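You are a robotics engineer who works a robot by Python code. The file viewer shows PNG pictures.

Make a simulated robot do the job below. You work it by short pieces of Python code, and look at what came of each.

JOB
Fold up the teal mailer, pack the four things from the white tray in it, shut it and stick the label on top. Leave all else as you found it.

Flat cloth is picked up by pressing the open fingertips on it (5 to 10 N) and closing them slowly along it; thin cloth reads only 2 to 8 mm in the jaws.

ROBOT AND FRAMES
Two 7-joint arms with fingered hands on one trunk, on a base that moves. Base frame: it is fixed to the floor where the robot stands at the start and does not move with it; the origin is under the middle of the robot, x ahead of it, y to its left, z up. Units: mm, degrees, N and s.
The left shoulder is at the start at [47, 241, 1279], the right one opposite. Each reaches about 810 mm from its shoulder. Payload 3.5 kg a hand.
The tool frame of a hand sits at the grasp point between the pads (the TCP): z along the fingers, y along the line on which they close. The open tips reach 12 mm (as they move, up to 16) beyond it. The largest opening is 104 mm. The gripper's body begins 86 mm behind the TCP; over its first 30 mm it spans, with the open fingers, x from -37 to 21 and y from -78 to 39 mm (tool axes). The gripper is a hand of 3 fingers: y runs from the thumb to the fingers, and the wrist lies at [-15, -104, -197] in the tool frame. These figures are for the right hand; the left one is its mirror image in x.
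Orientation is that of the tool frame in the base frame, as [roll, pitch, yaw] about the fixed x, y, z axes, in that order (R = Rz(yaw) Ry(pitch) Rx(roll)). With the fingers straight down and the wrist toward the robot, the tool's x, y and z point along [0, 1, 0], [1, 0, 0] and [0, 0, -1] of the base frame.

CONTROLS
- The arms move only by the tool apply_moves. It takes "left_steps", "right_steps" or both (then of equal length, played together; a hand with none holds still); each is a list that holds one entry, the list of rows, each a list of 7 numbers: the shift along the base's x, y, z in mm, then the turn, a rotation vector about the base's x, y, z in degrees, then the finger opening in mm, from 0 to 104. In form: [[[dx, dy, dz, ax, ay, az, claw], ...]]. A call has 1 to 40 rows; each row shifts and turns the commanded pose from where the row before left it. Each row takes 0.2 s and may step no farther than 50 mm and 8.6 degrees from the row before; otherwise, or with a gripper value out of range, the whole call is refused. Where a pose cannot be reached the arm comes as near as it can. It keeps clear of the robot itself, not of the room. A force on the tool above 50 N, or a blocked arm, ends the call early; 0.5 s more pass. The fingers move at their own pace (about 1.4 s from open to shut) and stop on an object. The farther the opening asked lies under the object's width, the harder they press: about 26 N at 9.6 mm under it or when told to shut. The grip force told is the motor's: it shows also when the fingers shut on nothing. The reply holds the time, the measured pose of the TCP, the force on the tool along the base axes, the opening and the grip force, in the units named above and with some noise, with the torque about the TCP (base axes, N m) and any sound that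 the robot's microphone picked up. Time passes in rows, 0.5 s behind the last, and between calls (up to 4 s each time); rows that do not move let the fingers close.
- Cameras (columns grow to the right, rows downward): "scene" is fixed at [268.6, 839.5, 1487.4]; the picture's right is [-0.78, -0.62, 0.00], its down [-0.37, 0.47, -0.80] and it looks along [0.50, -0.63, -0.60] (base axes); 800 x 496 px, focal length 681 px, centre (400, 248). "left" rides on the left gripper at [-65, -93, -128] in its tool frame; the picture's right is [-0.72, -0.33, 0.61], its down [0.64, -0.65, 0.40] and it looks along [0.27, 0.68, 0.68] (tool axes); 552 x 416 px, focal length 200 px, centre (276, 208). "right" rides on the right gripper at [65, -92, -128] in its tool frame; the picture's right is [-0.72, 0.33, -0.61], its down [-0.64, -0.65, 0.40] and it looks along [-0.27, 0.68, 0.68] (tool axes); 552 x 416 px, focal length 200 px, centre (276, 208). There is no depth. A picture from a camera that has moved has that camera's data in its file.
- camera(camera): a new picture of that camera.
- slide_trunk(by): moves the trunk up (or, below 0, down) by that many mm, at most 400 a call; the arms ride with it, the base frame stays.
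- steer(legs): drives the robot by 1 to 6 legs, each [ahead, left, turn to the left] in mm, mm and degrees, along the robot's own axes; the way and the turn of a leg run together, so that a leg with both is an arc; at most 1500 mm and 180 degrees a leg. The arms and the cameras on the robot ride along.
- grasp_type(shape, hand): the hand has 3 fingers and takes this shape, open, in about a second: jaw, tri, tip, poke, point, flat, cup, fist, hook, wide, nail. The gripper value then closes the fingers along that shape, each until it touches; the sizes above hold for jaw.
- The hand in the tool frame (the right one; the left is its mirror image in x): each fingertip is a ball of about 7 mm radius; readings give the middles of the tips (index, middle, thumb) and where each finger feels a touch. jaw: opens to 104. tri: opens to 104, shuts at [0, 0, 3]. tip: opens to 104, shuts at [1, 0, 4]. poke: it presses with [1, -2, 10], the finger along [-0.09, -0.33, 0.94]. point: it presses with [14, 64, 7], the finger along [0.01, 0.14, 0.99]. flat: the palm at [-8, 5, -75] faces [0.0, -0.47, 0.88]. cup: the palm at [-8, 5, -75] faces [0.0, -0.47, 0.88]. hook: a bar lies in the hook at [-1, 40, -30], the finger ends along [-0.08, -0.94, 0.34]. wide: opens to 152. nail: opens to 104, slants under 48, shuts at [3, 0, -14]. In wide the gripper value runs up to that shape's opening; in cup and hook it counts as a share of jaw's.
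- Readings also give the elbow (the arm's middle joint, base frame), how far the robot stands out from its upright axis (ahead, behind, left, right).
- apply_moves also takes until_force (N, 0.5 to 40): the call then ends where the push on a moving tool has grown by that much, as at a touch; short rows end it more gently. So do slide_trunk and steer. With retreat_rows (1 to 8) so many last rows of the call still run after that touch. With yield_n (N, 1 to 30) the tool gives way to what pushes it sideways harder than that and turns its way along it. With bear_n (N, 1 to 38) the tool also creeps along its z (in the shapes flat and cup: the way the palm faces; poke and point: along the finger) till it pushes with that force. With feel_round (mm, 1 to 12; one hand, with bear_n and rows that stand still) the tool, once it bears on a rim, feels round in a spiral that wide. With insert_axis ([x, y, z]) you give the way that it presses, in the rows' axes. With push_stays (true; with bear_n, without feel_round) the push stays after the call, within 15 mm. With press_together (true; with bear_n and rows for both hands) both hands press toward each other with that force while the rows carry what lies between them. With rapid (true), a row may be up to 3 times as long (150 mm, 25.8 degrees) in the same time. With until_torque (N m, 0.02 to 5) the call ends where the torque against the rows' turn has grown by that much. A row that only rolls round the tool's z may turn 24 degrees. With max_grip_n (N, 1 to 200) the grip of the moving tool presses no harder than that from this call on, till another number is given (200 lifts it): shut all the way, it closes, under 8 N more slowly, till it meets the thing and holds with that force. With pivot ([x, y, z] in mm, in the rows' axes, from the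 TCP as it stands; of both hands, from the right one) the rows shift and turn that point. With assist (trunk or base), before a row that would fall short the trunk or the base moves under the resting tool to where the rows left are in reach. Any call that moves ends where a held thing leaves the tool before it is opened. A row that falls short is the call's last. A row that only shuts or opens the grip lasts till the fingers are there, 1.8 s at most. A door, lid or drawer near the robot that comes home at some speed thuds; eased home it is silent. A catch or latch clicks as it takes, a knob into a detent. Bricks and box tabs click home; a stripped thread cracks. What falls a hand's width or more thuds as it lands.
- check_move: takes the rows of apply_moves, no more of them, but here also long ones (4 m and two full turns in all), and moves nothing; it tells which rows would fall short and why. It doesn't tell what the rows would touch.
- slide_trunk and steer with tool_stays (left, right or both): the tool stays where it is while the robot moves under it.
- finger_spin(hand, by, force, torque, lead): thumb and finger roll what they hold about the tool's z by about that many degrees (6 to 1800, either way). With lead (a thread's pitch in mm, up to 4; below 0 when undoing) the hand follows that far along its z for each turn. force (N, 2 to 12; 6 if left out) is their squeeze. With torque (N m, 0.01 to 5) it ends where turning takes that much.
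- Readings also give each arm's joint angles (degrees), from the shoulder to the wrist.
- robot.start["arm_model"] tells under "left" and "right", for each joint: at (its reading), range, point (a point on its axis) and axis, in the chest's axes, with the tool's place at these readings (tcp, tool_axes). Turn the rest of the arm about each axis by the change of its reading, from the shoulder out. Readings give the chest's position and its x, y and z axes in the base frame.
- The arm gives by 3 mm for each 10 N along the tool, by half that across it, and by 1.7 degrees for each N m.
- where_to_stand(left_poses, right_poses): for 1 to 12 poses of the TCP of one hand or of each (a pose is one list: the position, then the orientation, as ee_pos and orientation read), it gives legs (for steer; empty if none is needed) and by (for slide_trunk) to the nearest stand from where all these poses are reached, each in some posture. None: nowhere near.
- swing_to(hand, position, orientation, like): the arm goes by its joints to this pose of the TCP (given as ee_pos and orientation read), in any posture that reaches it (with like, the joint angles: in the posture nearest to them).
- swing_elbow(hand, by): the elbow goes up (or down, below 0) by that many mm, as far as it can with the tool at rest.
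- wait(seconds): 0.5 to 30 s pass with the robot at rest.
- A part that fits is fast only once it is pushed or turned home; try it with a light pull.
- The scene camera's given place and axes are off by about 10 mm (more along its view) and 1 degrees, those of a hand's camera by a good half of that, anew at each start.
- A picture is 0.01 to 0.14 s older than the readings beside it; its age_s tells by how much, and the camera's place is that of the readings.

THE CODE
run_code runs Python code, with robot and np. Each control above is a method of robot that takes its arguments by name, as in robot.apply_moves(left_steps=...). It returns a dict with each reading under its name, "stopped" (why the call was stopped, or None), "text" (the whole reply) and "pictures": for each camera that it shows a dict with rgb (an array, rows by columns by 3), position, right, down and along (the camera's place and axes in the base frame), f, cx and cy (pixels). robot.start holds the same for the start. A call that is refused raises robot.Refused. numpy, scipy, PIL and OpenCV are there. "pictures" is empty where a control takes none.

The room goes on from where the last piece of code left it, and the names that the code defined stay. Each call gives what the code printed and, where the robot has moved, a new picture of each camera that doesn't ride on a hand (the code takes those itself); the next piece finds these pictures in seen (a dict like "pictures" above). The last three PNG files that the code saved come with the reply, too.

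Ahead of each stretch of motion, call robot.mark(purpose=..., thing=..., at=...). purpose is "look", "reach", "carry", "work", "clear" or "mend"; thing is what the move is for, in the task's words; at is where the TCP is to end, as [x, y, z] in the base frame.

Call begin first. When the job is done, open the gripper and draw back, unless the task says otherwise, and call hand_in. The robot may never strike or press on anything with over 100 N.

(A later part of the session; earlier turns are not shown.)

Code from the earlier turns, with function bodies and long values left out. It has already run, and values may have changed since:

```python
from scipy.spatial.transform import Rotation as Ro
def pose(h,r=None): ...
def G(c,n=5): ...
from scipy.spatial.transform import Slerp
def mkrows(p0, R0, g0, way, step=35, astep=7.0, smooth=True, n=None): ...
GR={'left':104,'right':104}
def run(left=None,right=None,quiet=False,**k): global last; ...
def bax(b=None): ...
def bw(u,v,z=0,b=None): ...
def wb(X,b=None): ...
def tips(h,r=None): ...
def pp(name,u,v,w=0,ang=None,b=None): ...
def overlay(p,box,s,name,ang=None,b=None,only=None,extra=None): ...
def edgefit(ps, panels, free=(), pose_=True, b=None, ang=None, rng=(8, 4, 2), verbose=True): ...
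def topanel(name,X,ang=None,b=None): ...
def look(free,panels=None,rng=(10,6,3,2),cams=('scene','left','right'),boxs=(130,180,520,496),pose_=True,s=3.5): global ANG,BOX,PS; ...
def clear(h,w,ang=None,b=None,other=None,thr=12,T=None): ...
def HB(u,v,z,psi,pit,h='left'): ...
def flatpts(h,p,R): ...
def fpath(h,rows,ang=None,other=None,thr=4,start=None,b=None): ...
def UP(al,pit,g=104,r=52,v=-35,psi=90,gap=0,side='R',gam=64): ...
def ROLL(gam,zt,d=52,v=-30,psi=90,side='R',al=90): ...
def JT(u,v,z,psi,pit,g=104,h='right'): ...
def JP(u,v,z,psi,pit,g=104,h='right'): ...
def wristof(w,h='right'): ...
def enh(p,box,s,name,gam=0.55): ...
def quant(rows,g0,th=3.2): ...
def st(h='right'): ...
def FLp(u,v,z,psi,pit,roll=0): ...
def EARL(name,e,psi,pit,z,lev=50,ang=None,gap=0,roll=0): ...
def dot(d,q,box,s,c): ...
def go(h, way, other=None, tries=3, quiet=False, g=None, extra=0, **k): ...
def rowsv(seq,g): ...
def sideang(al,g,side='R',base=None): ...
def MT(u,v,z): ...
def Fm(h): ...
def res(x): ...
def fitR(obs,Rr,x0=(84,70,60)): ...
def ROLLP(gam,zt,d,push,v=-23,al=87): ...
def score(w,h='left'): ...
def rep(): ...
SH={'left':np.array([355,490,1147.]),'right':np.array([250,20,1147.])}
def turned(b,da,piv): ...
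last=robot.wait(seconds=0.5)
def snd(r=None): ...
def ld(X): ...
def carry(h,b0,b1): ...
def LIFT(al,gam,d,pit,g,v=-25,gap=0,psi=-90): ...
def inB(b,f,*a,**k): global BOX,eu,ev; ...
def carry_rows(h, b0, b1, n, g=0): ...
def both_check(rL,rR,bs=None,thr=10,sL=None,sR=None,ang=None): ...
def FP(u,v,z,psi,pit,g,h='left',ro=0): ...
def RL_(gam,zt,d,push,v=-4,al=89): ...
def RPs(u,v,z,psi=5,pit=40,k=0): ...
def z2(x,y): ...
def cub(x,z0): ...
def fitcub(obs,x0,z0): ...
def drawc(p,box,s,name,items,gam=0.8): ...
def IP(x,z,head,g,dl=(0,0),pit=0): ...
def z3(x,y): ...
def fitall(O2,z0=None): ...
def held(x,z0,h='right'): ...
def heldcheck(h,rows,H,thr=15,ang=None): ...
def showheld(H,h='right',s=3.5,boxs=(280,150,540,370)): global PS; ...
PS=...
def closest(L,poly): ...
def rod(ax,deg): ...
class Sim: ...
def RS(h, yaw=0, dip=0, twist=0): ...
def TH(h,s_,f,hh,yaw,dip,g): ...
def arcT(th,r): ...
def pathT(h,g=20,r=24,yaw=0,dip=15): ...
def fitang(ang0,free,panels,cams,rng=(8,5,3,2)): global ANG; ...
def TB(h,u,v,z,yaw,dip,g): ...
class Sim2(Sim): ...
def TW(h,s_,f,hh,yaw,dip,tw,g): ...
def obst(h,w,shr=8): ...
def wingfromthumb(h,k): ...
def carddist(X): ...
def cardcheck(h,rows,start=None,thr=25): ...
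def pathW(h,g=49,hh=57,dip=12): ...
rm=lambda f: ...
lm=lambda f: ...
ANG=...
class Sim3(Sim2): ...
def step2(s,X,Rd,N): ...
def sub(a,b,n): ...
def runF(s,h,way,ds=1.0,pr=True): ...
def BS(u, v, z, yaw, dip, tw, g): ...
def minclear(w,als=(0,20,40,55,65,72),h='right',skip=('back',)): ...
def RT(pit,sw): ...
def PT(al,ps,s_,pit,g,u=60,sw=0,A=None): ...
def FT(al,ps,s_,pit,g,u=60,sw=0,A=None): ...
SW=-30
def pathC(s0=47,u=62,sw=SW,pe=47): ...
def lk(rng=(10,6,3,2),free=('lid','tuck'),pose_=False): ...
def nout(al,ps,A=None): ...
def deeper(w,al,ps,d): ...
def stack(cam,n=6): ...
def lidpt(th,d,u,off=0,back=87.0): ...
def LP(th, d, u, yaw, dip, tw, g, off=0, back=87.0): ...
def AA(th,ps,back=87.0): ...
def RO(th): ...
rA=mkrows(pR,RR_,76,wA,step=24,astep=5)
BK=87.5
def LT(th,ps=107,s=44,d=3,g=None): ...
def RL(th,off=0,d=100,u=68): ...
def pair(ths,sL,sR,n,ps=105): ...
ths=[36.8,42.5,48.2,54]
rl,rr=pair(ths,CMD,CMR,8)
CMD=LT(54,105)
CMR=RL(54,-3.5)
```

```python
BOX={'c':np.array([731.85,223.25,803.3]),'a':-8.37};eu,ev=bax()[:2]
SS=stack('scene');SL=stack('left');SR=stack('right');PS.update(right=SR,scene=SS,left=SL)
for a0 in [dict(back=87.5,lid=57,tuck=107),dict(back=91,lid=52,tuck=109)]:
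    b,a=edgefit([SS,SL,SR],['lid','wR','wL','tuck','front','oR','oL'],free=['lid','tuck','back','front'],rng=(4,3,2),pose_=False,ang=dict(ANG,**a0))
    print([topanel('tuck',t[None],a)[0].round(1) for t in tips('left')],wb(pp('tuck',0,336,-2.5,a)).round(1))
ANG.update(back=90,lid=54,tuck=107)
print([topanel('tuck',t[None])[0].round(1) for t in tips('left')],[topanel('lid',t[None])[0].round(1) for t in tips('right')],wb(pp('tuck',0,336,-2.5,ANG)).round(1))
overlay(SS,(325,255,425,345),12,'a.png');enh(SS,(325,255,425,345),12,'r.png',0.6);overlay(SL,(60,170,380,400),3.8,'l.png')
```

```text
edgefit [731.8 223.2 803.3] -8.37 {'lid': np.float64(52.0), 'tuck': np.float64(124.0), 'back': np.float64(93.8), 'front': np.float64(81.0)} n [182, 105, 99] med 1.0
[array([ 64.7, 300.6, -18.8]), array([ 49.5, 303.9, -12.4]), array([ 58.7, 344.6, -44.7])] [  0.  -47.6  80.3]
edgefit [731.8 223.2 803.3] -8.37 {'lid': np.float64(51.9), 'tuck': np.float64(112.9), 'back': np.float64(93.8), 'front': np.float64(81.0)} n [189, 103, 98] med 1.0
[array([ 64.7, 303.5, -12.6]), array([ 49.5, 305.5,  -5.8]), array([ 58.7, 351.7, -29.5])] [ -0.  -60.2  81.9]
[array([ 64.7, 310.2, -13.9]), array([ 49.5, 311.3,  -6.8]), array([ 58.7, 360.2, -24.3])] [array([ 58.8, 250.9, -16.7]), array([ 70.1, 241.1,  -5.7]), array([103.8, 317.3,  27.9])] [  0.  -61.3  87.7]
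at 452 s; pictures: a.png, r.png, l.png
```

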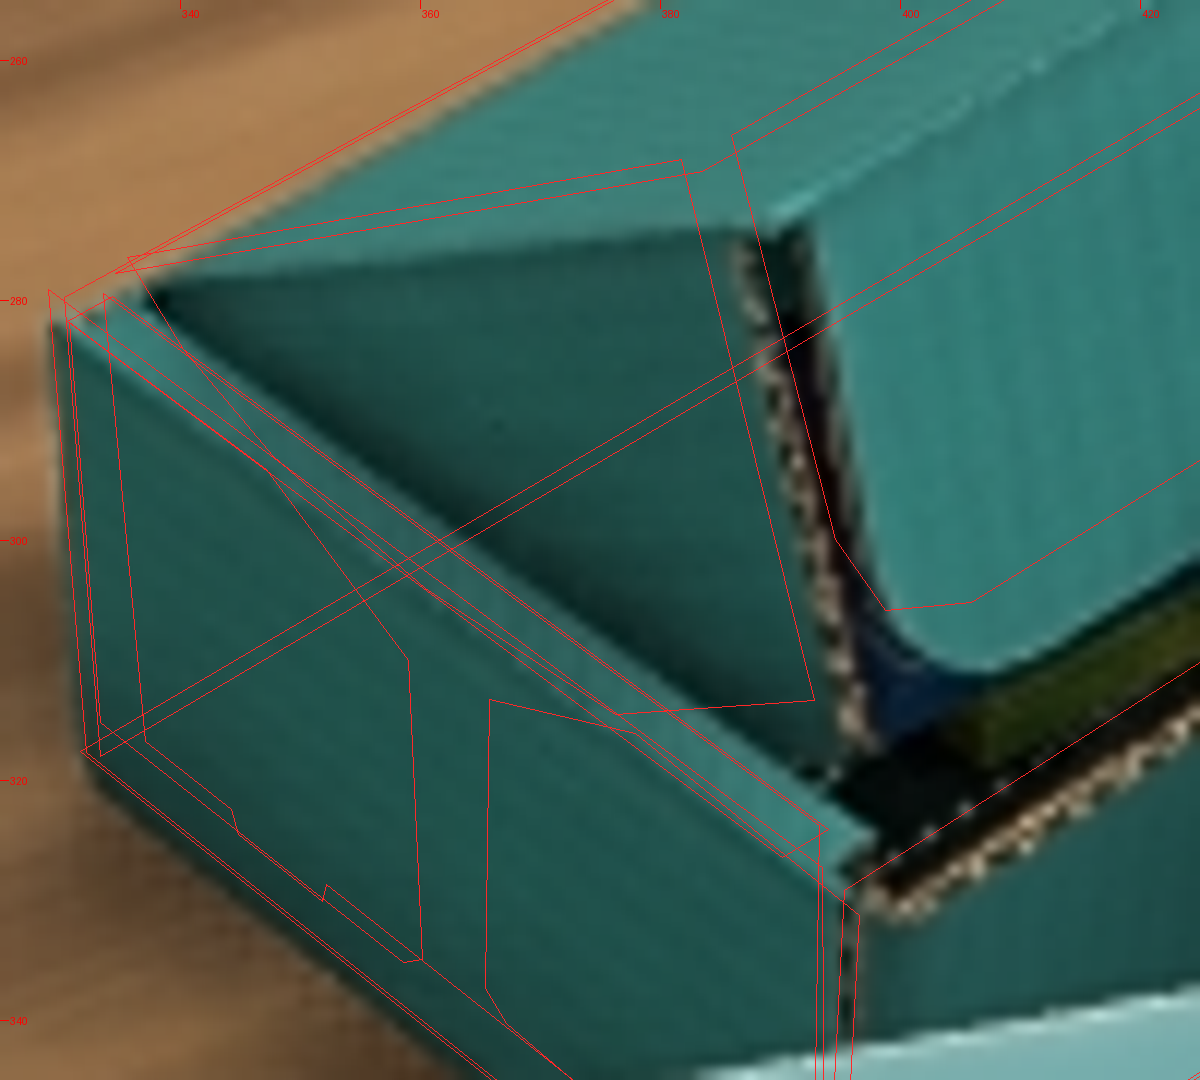

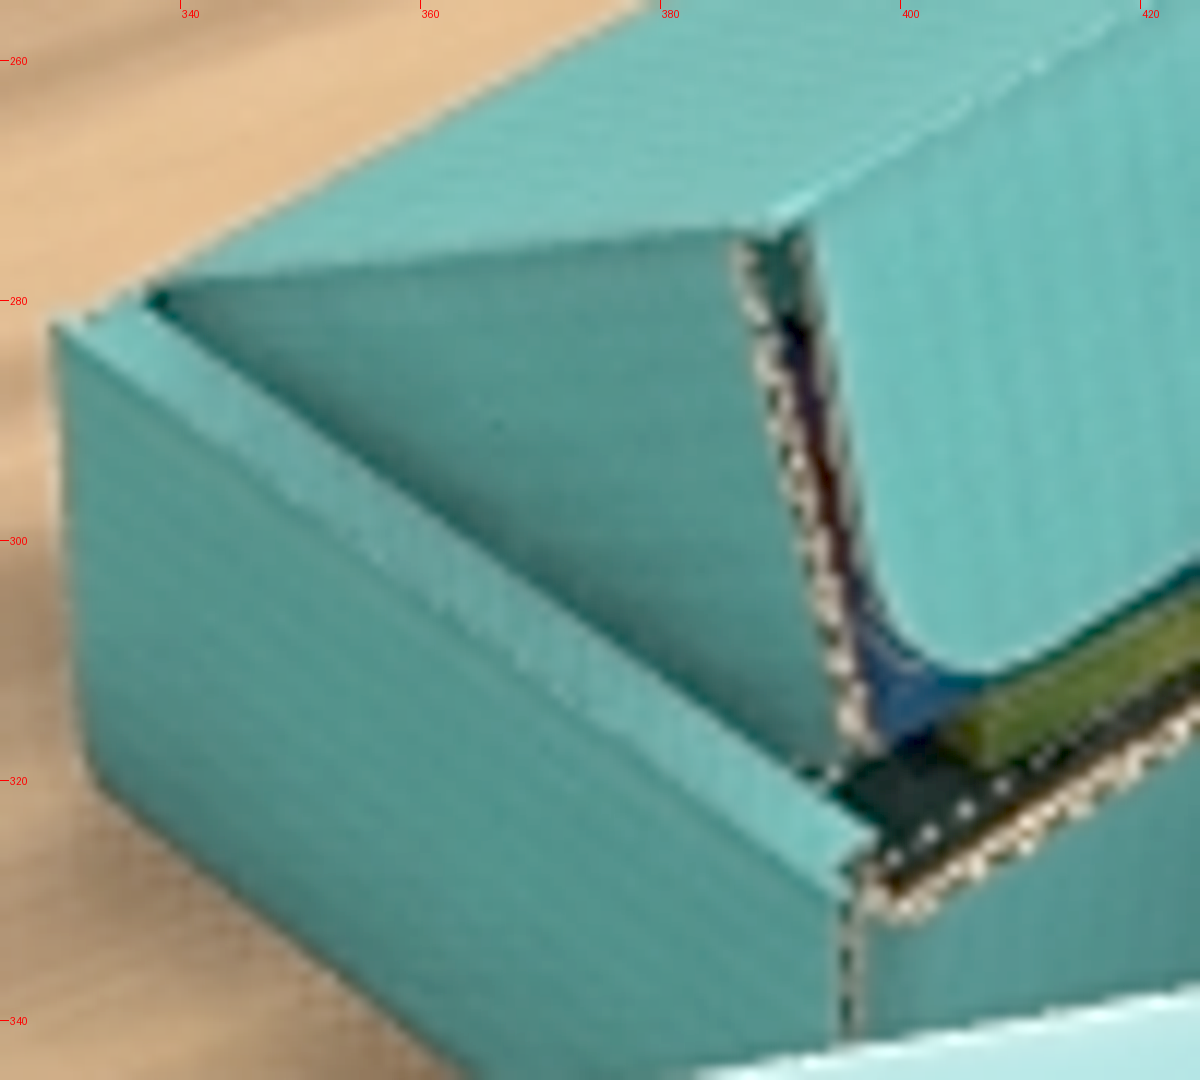

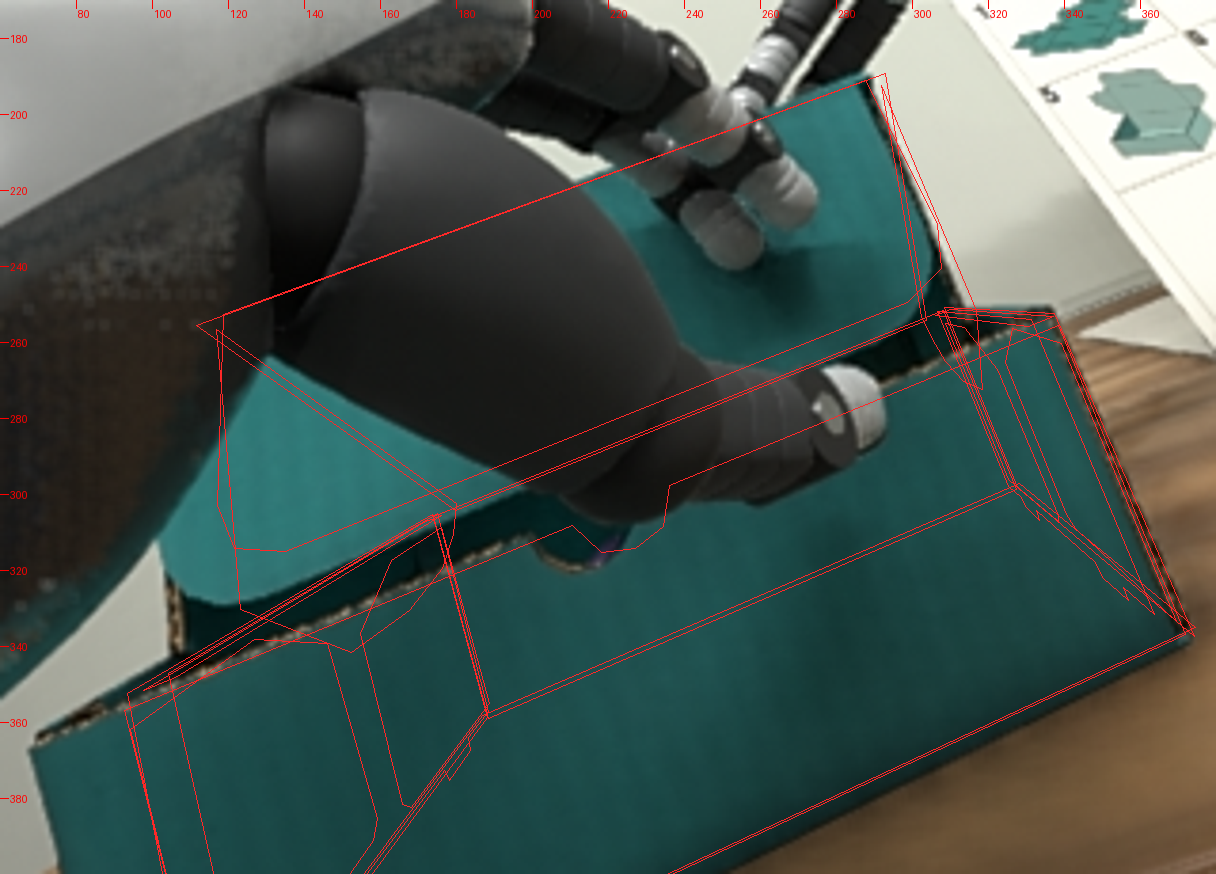

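```python
SS,SL,SR=[G(c,6) for c in ('scene','left','right')];PS.update(right=SR,scene=SS,left=SL)
for a0 in [dict(back=87.5,lid=58,tuck=107),dict(back=91,lid=54,tuck=109)]:
  for po in (False,True):
    b,a=edgefit([SS,SL,SR],['lid','wR','wL','tuck','front','oR','oL'],free=['lid','tuck','back'],rng=(3,2,2),pose_=po,ang=dict(ANG,front=86.6,**a0))
    print('   ',[topanel('tuck',t[None],a,b)[0].round(1) for t in tips('left')],wb(pp('tuck',0,336,-2.5,a)).round(1))
ANG.update(back=89,lid=57,tuck=107,front=86.6)
print([topanel('tuck',t[None])[0].round(1) for t in tips('left')],[topanel('lid',t[None])[0].round(1) for t in tips('right')],wb(pp('tuck',0,336,-2.5,ANG)).round(1))
overlay(SS,(325,255,425,345),12,'a.png');overlay(SR,(180,160,400,350),5.5,'r.png');overlay(SL,(60,170,380,400),3.8,'l.png')
```

```text
edgefit [731.8 223.2 803.3] -8.37 {'lid': np.float64(56.4), 'tuck': np.float64(107.0), 'back': np.float64(89.0)} n [183, 143, 117] med 1.0
    [array([ 64.7, 307.3, -15.2]), array([ 49.5, 308.5,  -8.1]), array([ 58.7, 357. , -26.8])] [ -0.  -60.3  84.6]
edgefit [734.9 222.7 803.3] -7.97 {'lid': np.float64(54.1), 'tuck': np.float64(107.4), 'back': np.float64(91.3)} n [185, 131, 118] med 0.73
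    [array([ 64.1, 307.3, -16. ]), array([ 49. , 308.5,  -8.8]), array([ 58. , 356.9, -27.9])] [ -0.  -62.9  84.4]
edgefit [731.8 223.2 803.3] -8.37 {'lid': np.float64(56.8), 'tuck': np.float64(98.7), 'back': np.float64(88.7)} n [198, 143, 119] med 1.02
    [array([ 64.7, 308.8, -10.1]), array([ 49.5, 308.9,  -2.9]), array([ 58.7, 359.6, -14.5])] [  0.  -68.8  87.9]
edgefit [735.  222.6 803.3] -8.0 {'lid': np.float64(54.3), 'tuck': np.float64(98.5), 'back': np.float64(91.2)} n [200, 129, 120] med 0.78
    [array([ 64.1, 308.9, -10.3]), array([ 48.9, 309.1,  -3.1]), array([ 58. , 359.8, -14.6])] [  0.  -72.1  88. ]
[array([ 64.7, 305.8, -15.1]), array([ 49.5, 307.1,  -8. ]), array([ 58.7, 355.3, -27.2])] [array([ 58.8, 251.3, -19.8]), array([ 70.1, 242. ,  -8.5]), array([103.8, 319.3,  22.4])] [  0.  -60.5  83.2]
at 452 s; pictures: a.png, r.png, l.png
```

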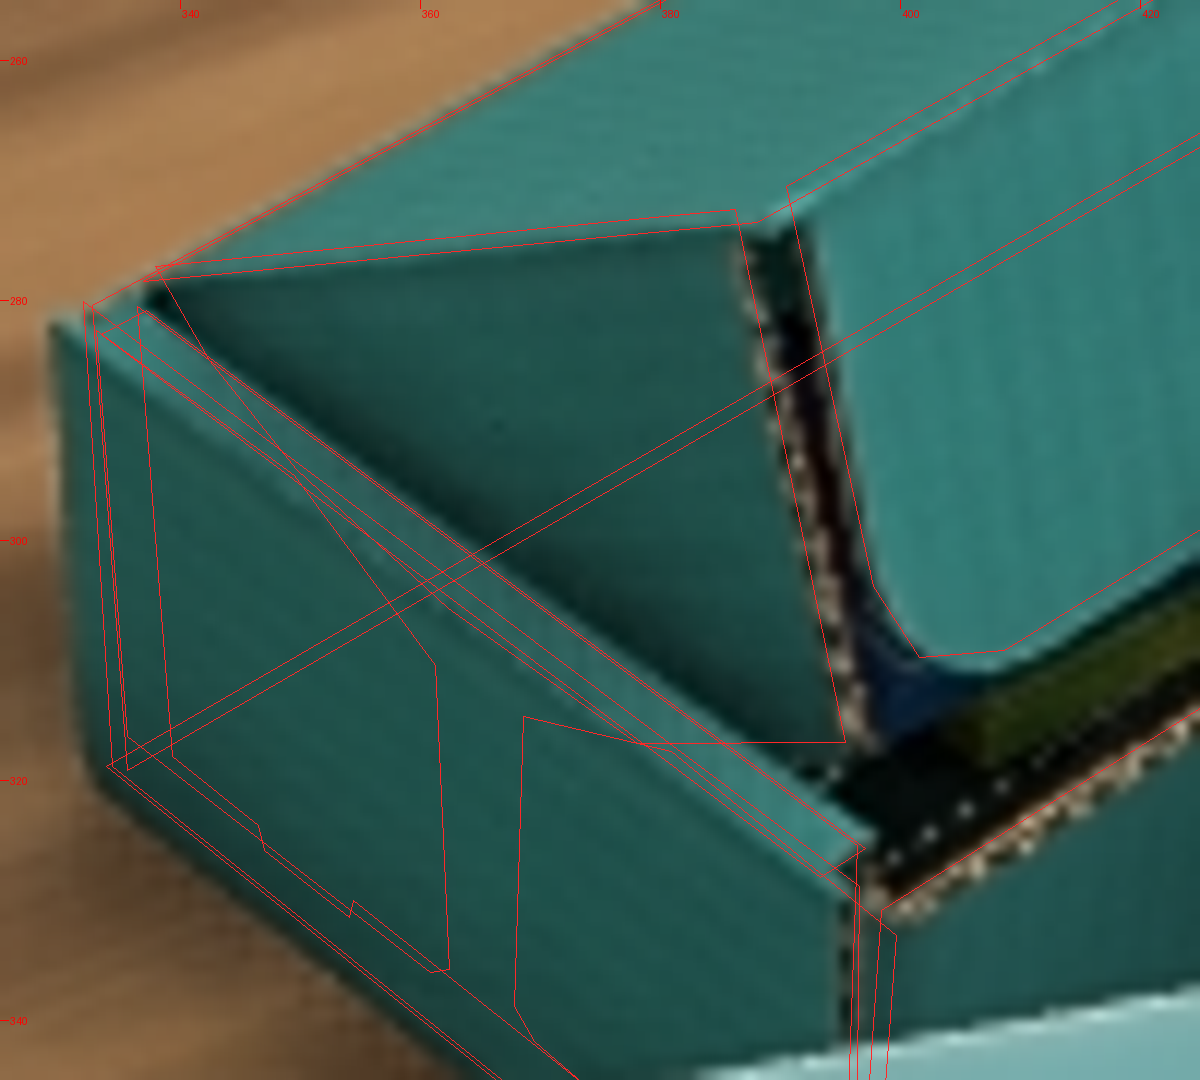

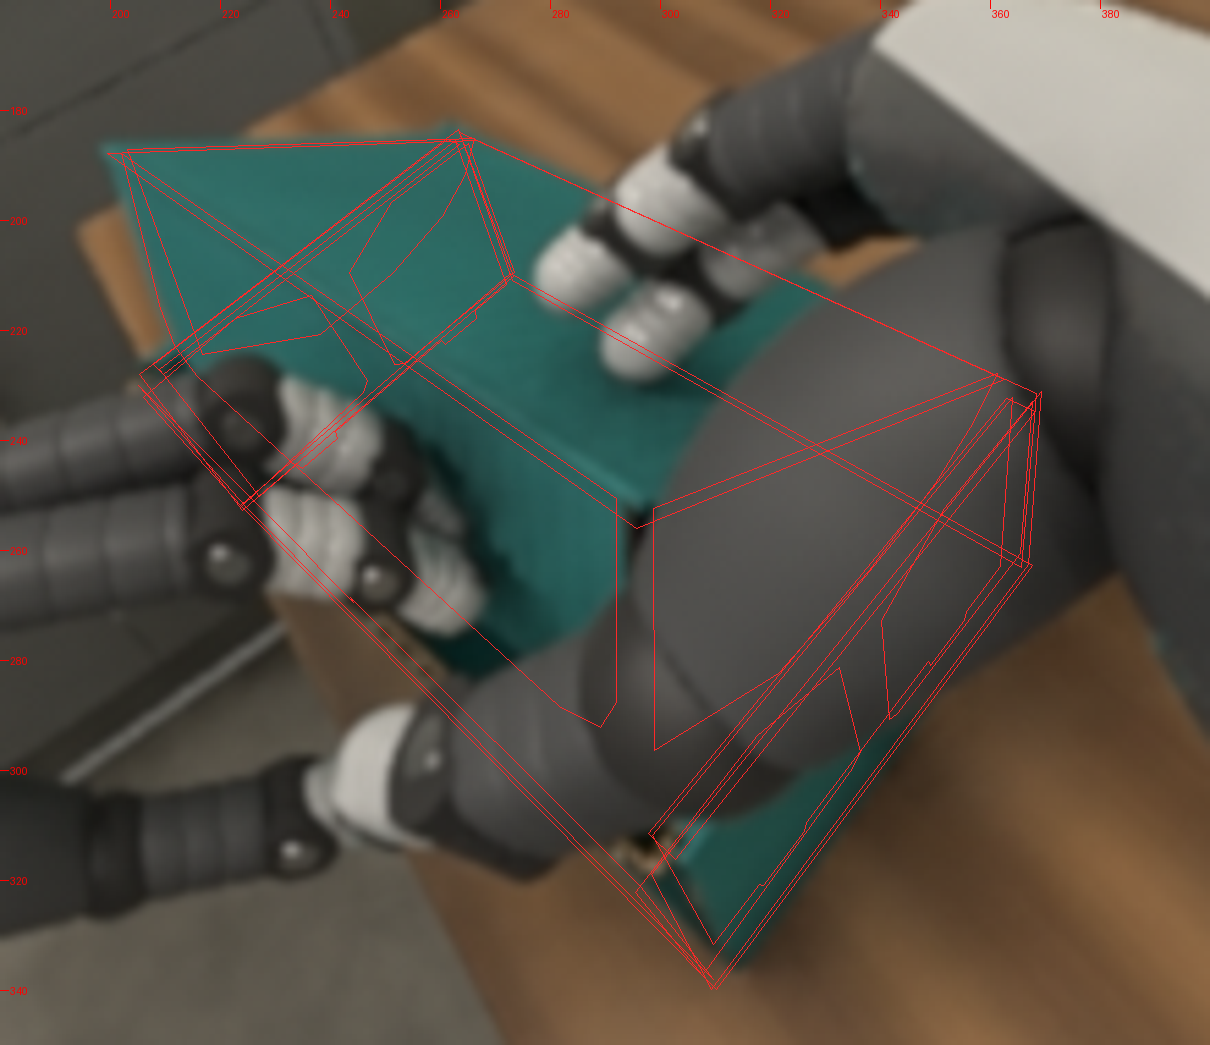

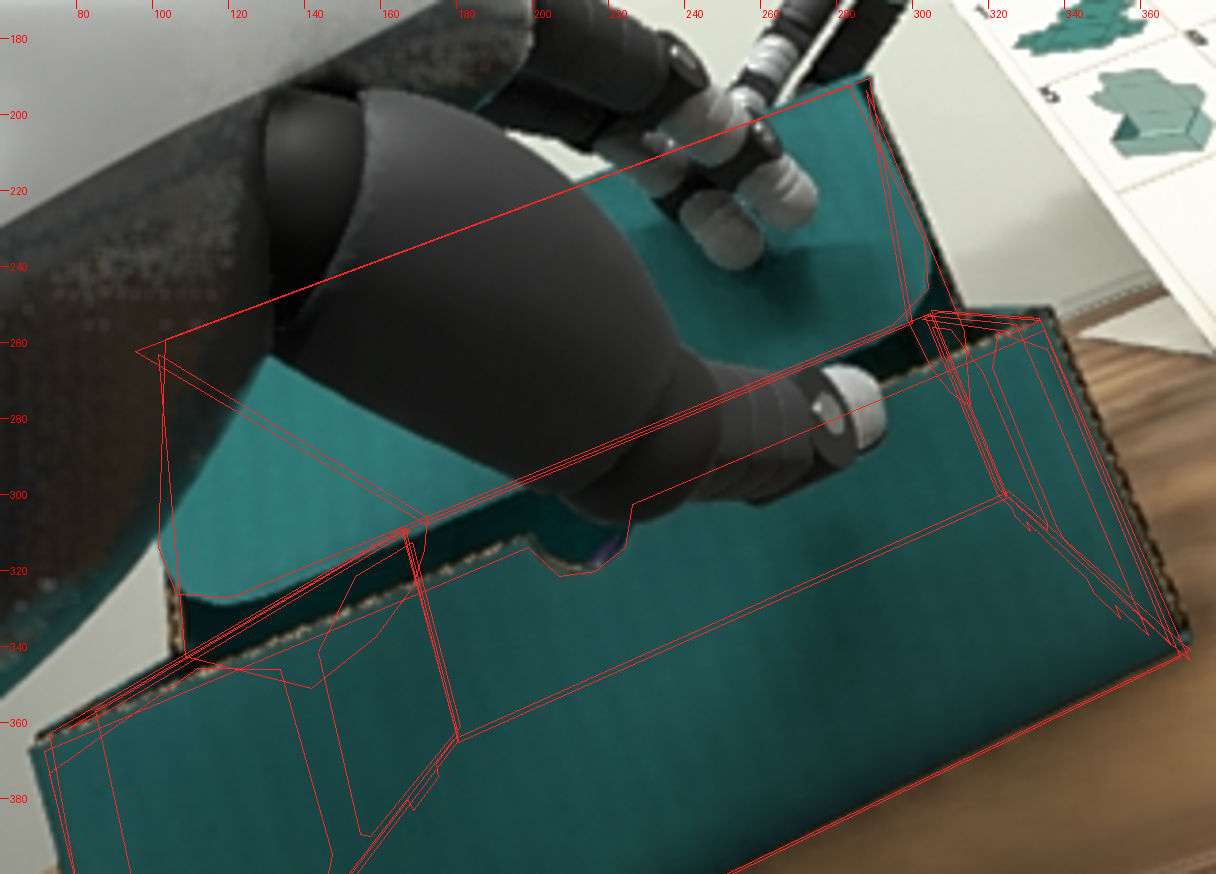

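```python
print(wristof('left',*pose('left')) if 0 else '')
for h in ('left','right'):
    p,R=pose(h);w=p+R@np.array([15 if h=='left' else -15,-104,-197]);print(h,w.round(0),wb(w).round(0),last[h+'_joint angles'],last[h+'_elbow'])
print([(j['range']) for j in robot.start['arm_model']['left']['joints']] if 'joints' in robot.start['arm_model']['left'] else robot.start['arm_model']['left'])
```

```text
left [470. 315. 901.] [ -52. -272.   97.] [67.3, 26.3, -117.2, 124.3, -55.7, -93.9, 118.8] [604.1, 547.6, 979.0]
right [ 632.  -44. 1064.] [279. -60. 261.] [76.6, 45.9, -74.9, 105.2, 106.3, -39.7, 31.6] [411.4, -219.1, 1059.5]
{'at': [-28.79, 39.36, 12.64, 139.5, 26.56, -68.58, 23.57], 'range': [[-66.0, 170.0], [-23.0, 147.0], [-147.0, 147.0], [2.0, 144.0], [-164.0, 164.0], [-115.0, 115.0], [-172.0, 172.0]], 'point': [[20.0, 173.5, 0.0], [20.0, 240.5, 0.0], [-13.7, 297.9, -61.3], [-65.8, 436.6, -214.4], [26.0, 419.0, -208.9], [192.9, 348.5, -154.2], [229.2, 348.5, -195.5]], 'axis': [[0.0, -1.0, 0.0], [0.8764, 0.0, -0.4815], [0.3723, -0.6341, 0.6777], [-0.1062, -0.7545, -0.6476], [-0.882, 0.3723, -0.2891], [-0.3004, -0.9166, -0.264], [-0.6602, 0.0, 0.7511]], 'slides': [False, False, False, False, False, False, False], 'tcp': [311.9, 333.4, -343.0], 'tool_axes': [[0.0, 1.0, 0.0], [0.9972, 0.0, 0.0753], [0.0753, 0.0, -0.9972]]}
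at 452 s; pictures: none, as the robot has not moved
```

```python
ths=[57.5,61,64.5]
rl,rr=pair(ths,CMD,CMR,4)
print(robot.check_move(left_steps=[rl],right_steps=[rr])['text'][:22])
robot.mark(purpose='work',thing='lid of the teal mailer',at=[float(x) for x in RL(64.5,-3.5)[0]])
run(left=rl,right=rr,quiet=True);print(last['stopped'],snd());CMD=LT(64.5,105);CMR=RL(64.5,-3.5)
st('left');st('right')
ANG.update(back=89,lid=67,tuck=106)
look(['lid','tuck'],panels=['lid','wR','wL','tuck'],rng=(3,2,2),pose_=False)
print([topanel('tuck',t[None])[0].round(1) for t in tips('left')],wb(pp('tuck',0,336,-2.5,ANG)).round(1))
enh(PS['scene'],(320,200,520,360),6,'a.png',0.7);enh(PS['left'],(40,150,400,400),3.3,'l.png',0.7)
```

```text
every row is in reach

None []
[array([ 65.4, -67.9,  90.1]), array([ 51.1, -60. ,  86.5]), array([ 59.2, -97.7,  48.7])] [None, [15.5, 33.2, 8.4], None] grip 0.0 [[-5.7, 24.9, 4.1], [10.9, 27.0, 4.4], [1.0, -26.0, 2.9]] F [ 0.2 -1.5  0.9]
[array([ 56.3, -23.6, 132.1]), array([ 68.3, -19.4, 119.1]), array([  99.1, -104.7,  135.6])] [None, [-16.2, 44.8, 11.1], None] grip 0.3 [[6.8, 45.2, 4.2], [-11.4, 44.9, 3.4], [1.3, -46.4, 3.4]] F [ 0.2 -0.3  0. ]
edgefit [731.8 223.2 803.3] -8.37 {'lid': np.float64(67.2), 'tuck': np.float64(113.1)} n [100, 34, 82] med 1.28
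[array([ 65.4, 305.8, -17.2]), array([ 51.1, 309.3,  -9.2]), array([ 59.2, 347.5, -46.4])] [ -0.  -53.6  59.7]
at 454 s; pictures: scene, r.png, a.png, l.png
```

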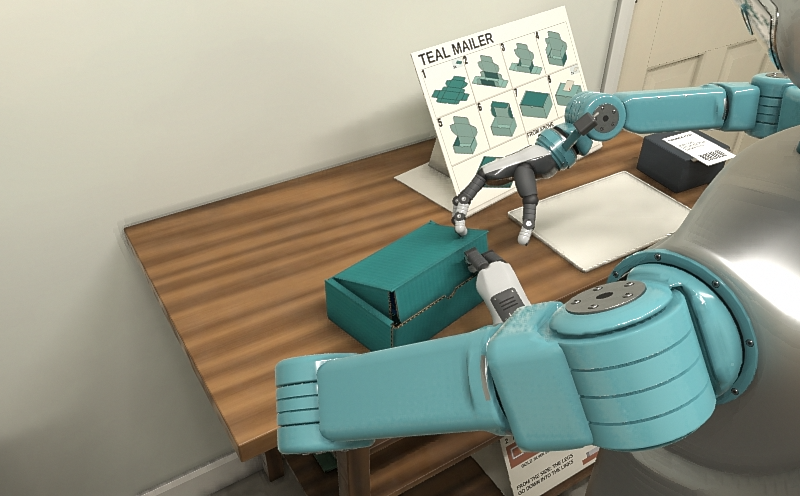

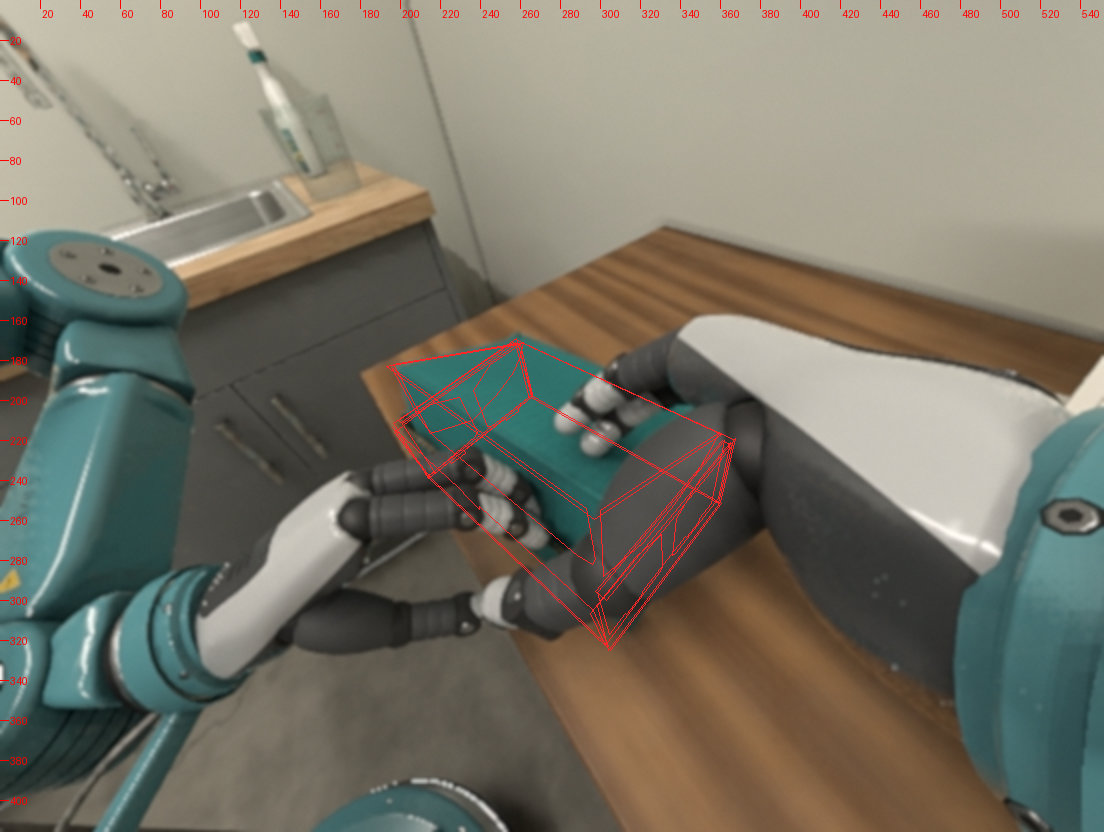

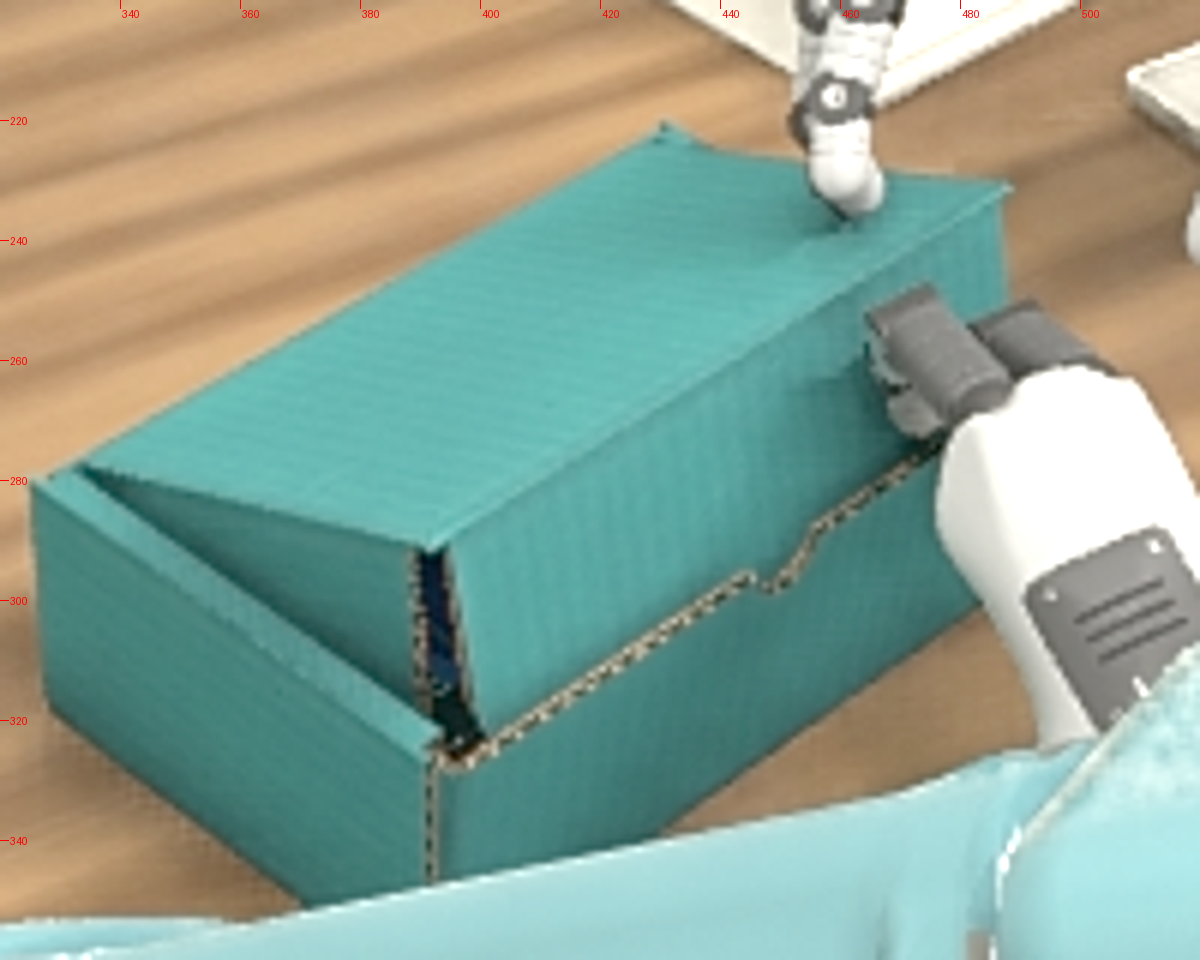

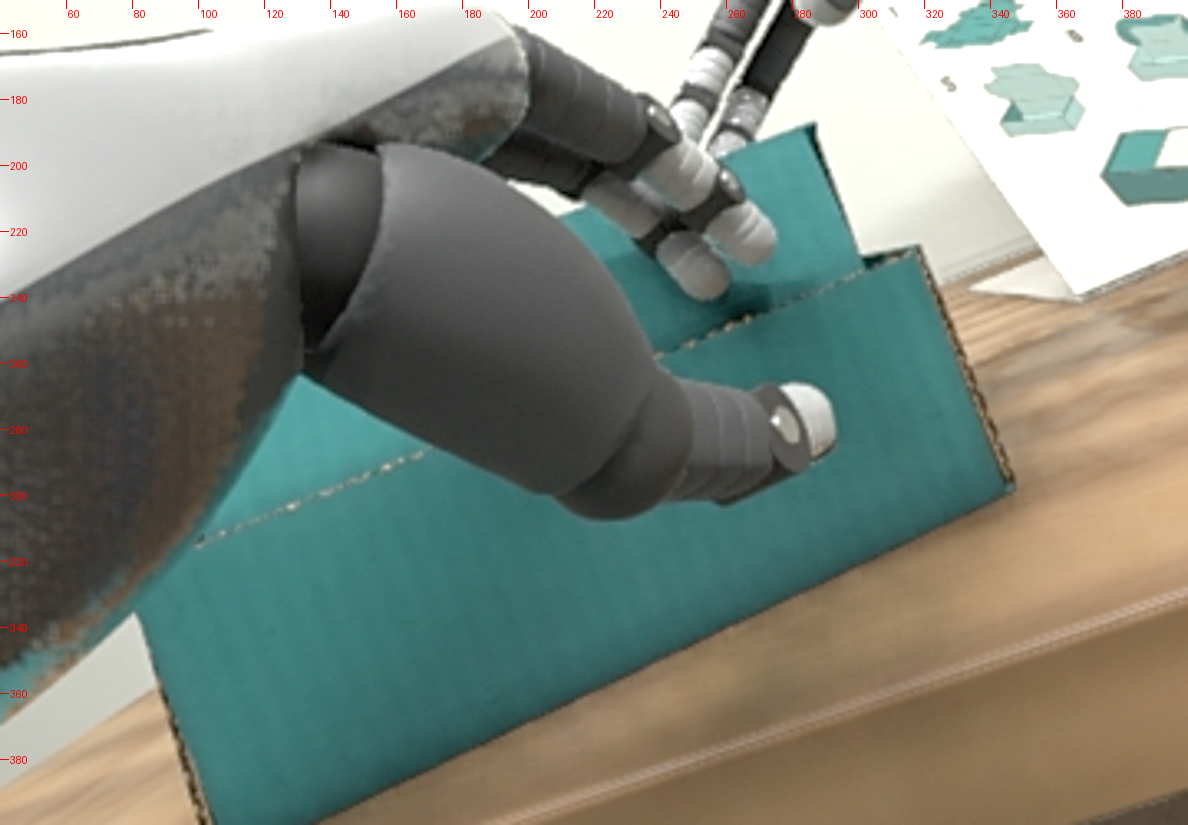

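```python
BOX['c']=BOX['c']+ev*8;ANG.update(back=89,lid=66,tuck=101,front=86.6)
look(['lid'],panels=['lid','wL','front','oR','oL','sL'],rng=(8,5,3,2),pose_=True,boxs=(300,180,540,380),s=5);eu,ev=bax()[:2]
print([topanel('lid',t[None])[0].round(1) for t in tips('right')]);st('left');st('right')
BK=89
pL,RLm=pose('left')
wOut=[(pL-ev*12+[0,0,2],RLm,36),(pL-ev*34-eu*25+[0,0,22],RLm,30)]
HOV=HB(-150,-20,150,-65,25)
mid=(bw(-70,-95,165),Slerp([0,1],Ro.from_matrix([RLm,HOV[1]]))(0.5).as_matrix(),14)
print(Ro.from_matrix(HOV[1]@RLm.T).magnitude()*57.3,wristof(HOV,'left').round(0),wristof(mid,'left').round(0),wristof(wOut[1],'left').round(0))
r1=mkrows(pL,RLm,GR['left'],wOut[:1],n=3);r2=mkrows(*wOut[0],[wOut[1],mid,HOV],step=30,astep=6)
rl=quant(r1+r2,GR['left']);rl[-1][6]=0.0
def RL(th,off=0,d=104,u=66): return LP(th,d,u,*RO(th),76,off,back=BK)
ths=[72,78,84,90]
print([wb(w[0]).round(0) for w in (CMR,RL(65,-3),RL(72,-4))])
rr=[[0]*6+[76.]]*2+mkrows(*CMR,[RL(t,-4) for t in ths],n=9)
print(len(rl),len(rr));rr+=[[0]*6+[76.]]*(len(rl)-len(rr))
print(robot.check_move(left_steps=[rl],right_steps=[rr])['text'][:300])
both_check(rl,rr,thr=15,ang=dict(ANG,lid=70));print([r[6] for r in rl])
```

```text
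edgefit [742.6 224.1 803.3] -6.68 {'lid': np.float64(69.4)} n [149, 121, 102] med 0.97
[array([ 57.7, 259.1, -19.1]), array([ 69.8, 250.7,  -8.4]), array([ 98.1, 336.9,   8.1])]
[array([ 65.5, -80.4,  90.1]), array([ 51.5, -72.1,  86.5]), array([  58.4, -110. ,   48.7])] [None, [15.5, 33.2, 8.4], None] grip 0.0 [[-5.7, 24.9, 4.1], [10.9, 27.0, 4.4], [1.0, -26.0, 2.9]] F [ 0.2 -1.5  0.9]
[array([ 57.7, -35.9, 132.1]), array([ 69.8, -32. , 119.1]), array([  98.1, -118.2,  135.6])] [None, [-16.2, 44.8, 11.1], None] grip 0.3 [[6.8, 45.2, 4.2], [-11.4, 44.9, 3.4], [1.3, -46.4, 3.4]] F [ 0.2 -0.3  0. ]
55.93402832734951 [ 700.  544. 1093.] [ 544.  482. 1044.] [435. 344. 915.]
[array([ 83., -72., 133.]), array([ 80., -65., 135.]), array([ 79., -71., 122.])]
14 11
left hand would fall short: row 6, 7, 8, 9 (row 6: joint 4 at its end (1 is at the shoulder); short by 5.0 mm and 1.0 degrees; another posture of the arm reaches the last pose; with assist the robot looks for a place from which the rows are in reach)
left fingertips at the last pose, as now bent (ba
row 1 L front/middle:9 tuck/middle:9
row 2 L front/middle:11 tuck/middle:13
row 3 L front/middle:14
[35.8, 35.8, 35.8, 31.527553172776123, 27.81844150848864, 24.50528134087879, 21.19212117326894, 17.878961005659093, 14.565800838049244, 14.565800838049244, 8.697045439975854, 8.697045439975854, 2.89901514665862, 0.0]
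at 454 s; pictures: scene, a.png, l.png, r.png
```

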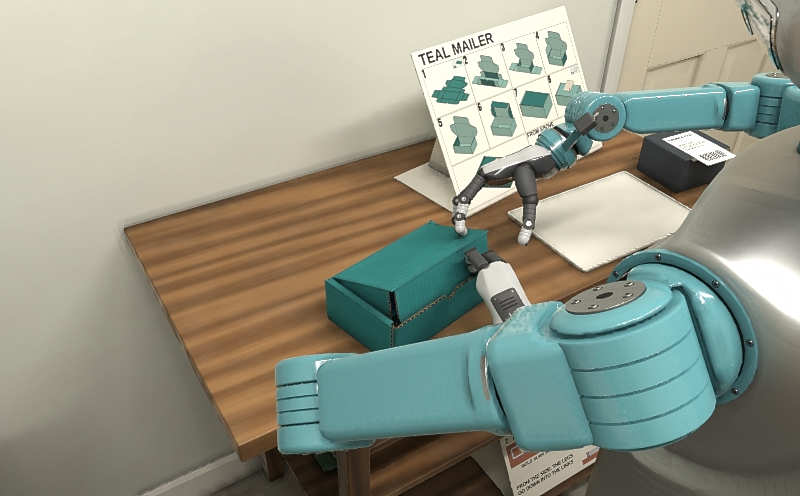

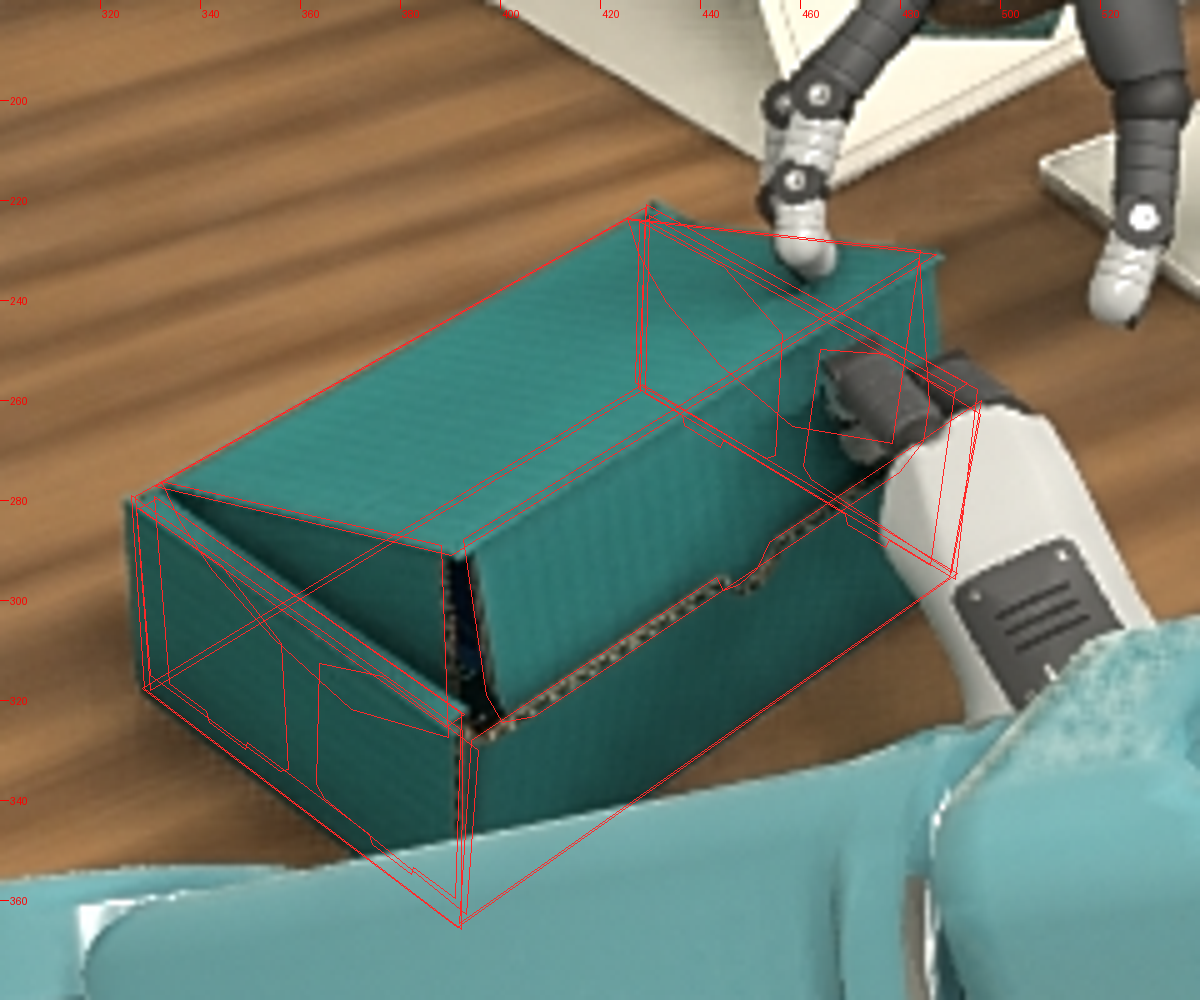

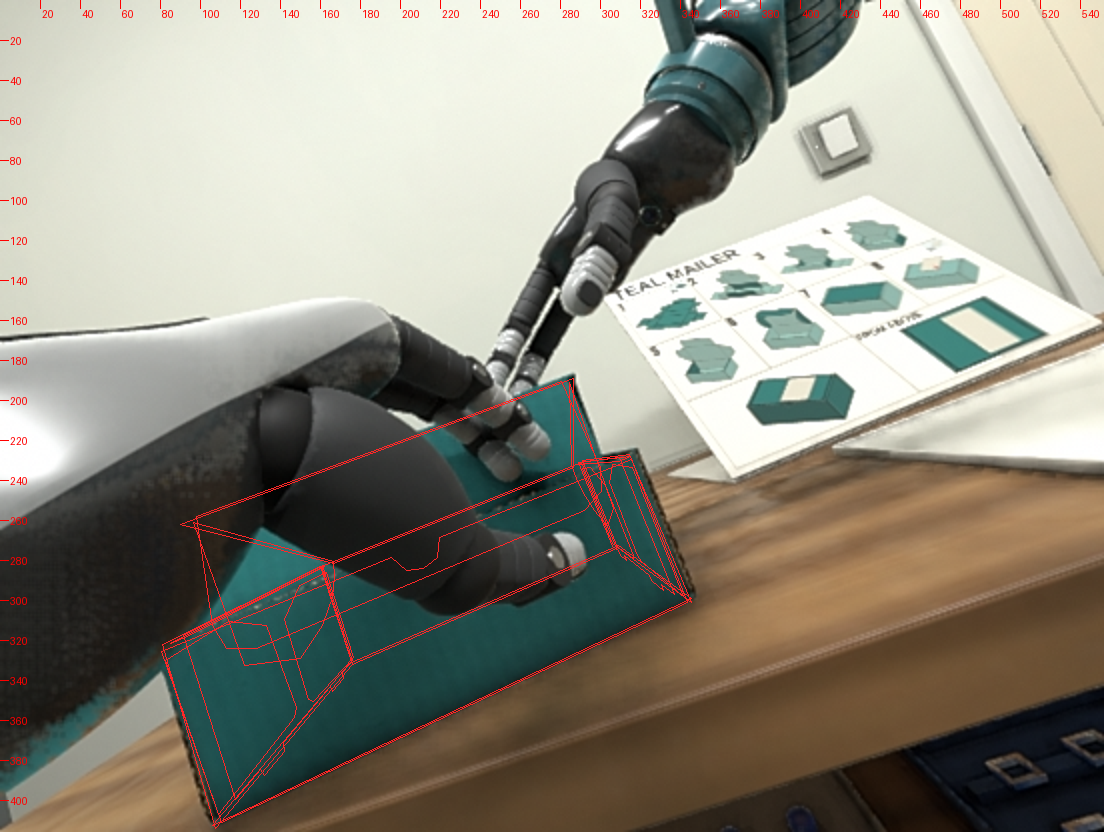

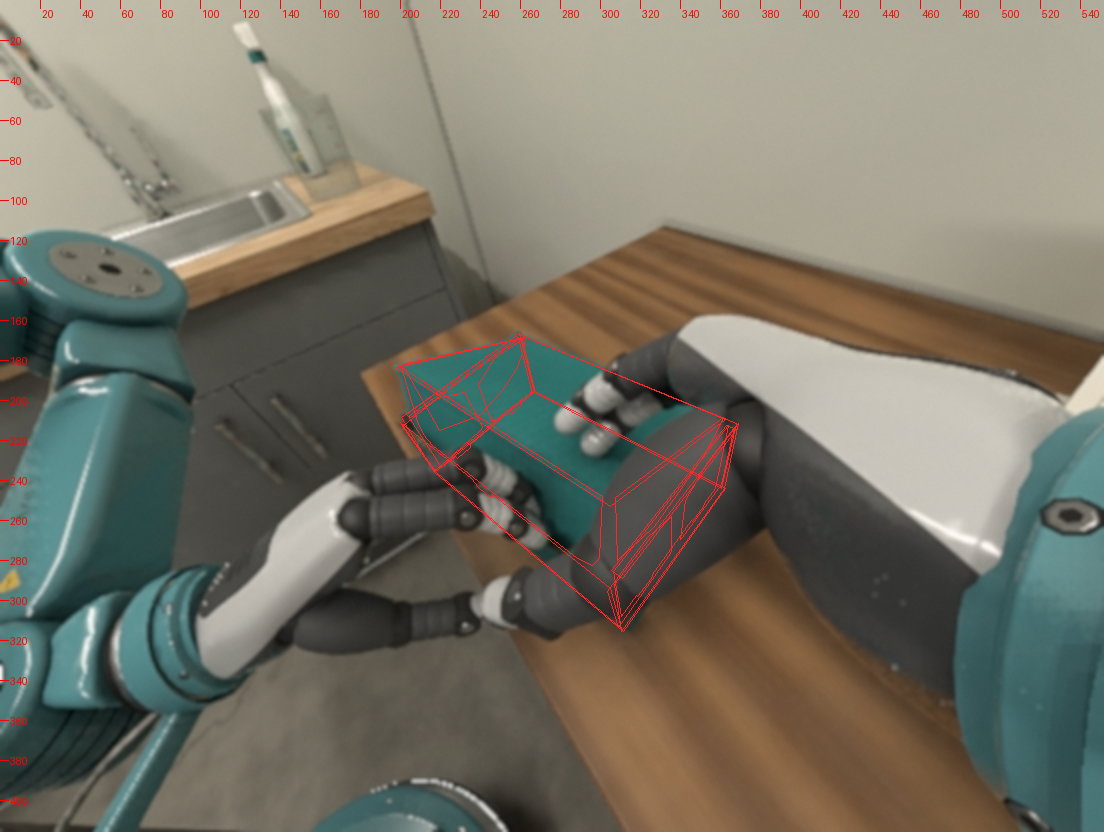

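```python
def wd(h,rows,start=None):
    p,R=start or pose(h);o=[]
    for r in rows:
        p=p+np.array(r[:3]);R=Ro.from_rotvec(r[3:6],degrees=True).as_matrix()@R
        o.append(int(np.linalg.norm(wristof((p,R),h)-np.array(SH[h]))))
    return o
HOV=HB(-150,5,125,-70,35)
sl=Slerp([0,1],Ro.from_matrix([RLm,HOV[1]]))
way=[(pL-ev*26-eu*30+[0,0,8],sl(0.08).as_matrix(),30),(bw(-70,-108,95),sl(0.5).as_matrix(),18),(bw(-135,-65,115),sl(0.85).as_matrix(),8),HOV]
r1=mkrows(pL,RLm,GR['left'],wOut[:1],n=3);r2=mkrows(*wOut[0],way,step=30,astep=6)
rl=r1+r2
gs=np.r_[[GR['left']]*3,np.linspace(GR['left'],0,len(r2)+1)[1:]]
rl=quant([r[:6]+[float(g)] for r,g in zip(rl,gs)],GR['left']);rl[-1][6]=0.0
def RL(th,off=0,d=109,u=68): return LP(th,d,u,*RO(th),76,off,back=BK)
rr=[[0]*6+[76.]]*2+mkrows(*CMR,[RL(t,-4) for t in ths],n=9)
print(len(rl),len(rr),wd('left',rl),[round(r[6],1) for r in rl]);rr+=[[0]*6+[76.]]*(len(rl)-len(rr))
print(robot.check_move(left_steps=[rl],right_steps=[rr])['text'][:300])
both_check(rl,rr,thr=15,ang=dict(ANG,lid=70));print(np.round(rr,1)[:11])
print(clear('right',RL(90,0),ang=AA(90,90,BK),thr=15))
```

```text
14 11 [325, 323, 321, 294, 274, 262, 259, 262, 273, 291, 314, 339, 368, 402] [35.8, 35.8, 35.8, 32.5, 29.3, 26.0, 22.8, 19.5, 16.3, 13.0, 9.8, 6.5, 3.3, 0.0]
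left hand would fall short: row 11, 12, 13, 14 (row 11: joint 7 at its end (1 is at the shoulder); short by 18.0 mm and 4.0 degrees; another posture of the arm reaches the last pose; with assist the robot looks for a place from which the rows are in reach)
left fingertips at the last pose, as now be
row 1 L front/middle:9 tuck/middle:9
row 2 L front/middle:11 tuck/middle:13
row 3 L front/middle:14
[[ 0.   0.   0.   0.   0.   0.  76. ]
 [ 0.   0.   0.   0.   0.   0.  76. ]
 [-1.   0.7 -2.8 -1.1 -0.4  0.3 76. ]
 [-1.2  0.7 -3.6 -1.1 -0.4  0.3 76. ]
 [-1.4  0.7 -4.2 -1.1 -0.4  0.2 76. ]
 [-1.8  0.7 -5.3 -1.1 -0.4 -0.3 76. ]
 [-1.8  0.7 -5.8 -1.1 -0.4 -0.3 76. ]
 [-1.4  0.6 -5.7 -1.1 -0.4 -0.3 76. ]
 [-1.   0.6 -5.7 -1.1 -0.4 -0.3 76. ]
 [-0.7  0.6 -5.8 -1.1 -0.4 -0.3 76. ]
 [-0.5  0.5 -5.8 -1.1 -0.4 -0.3 76. ]]
lid/index:11+middle:0
at 454 s; pictures: scene
```

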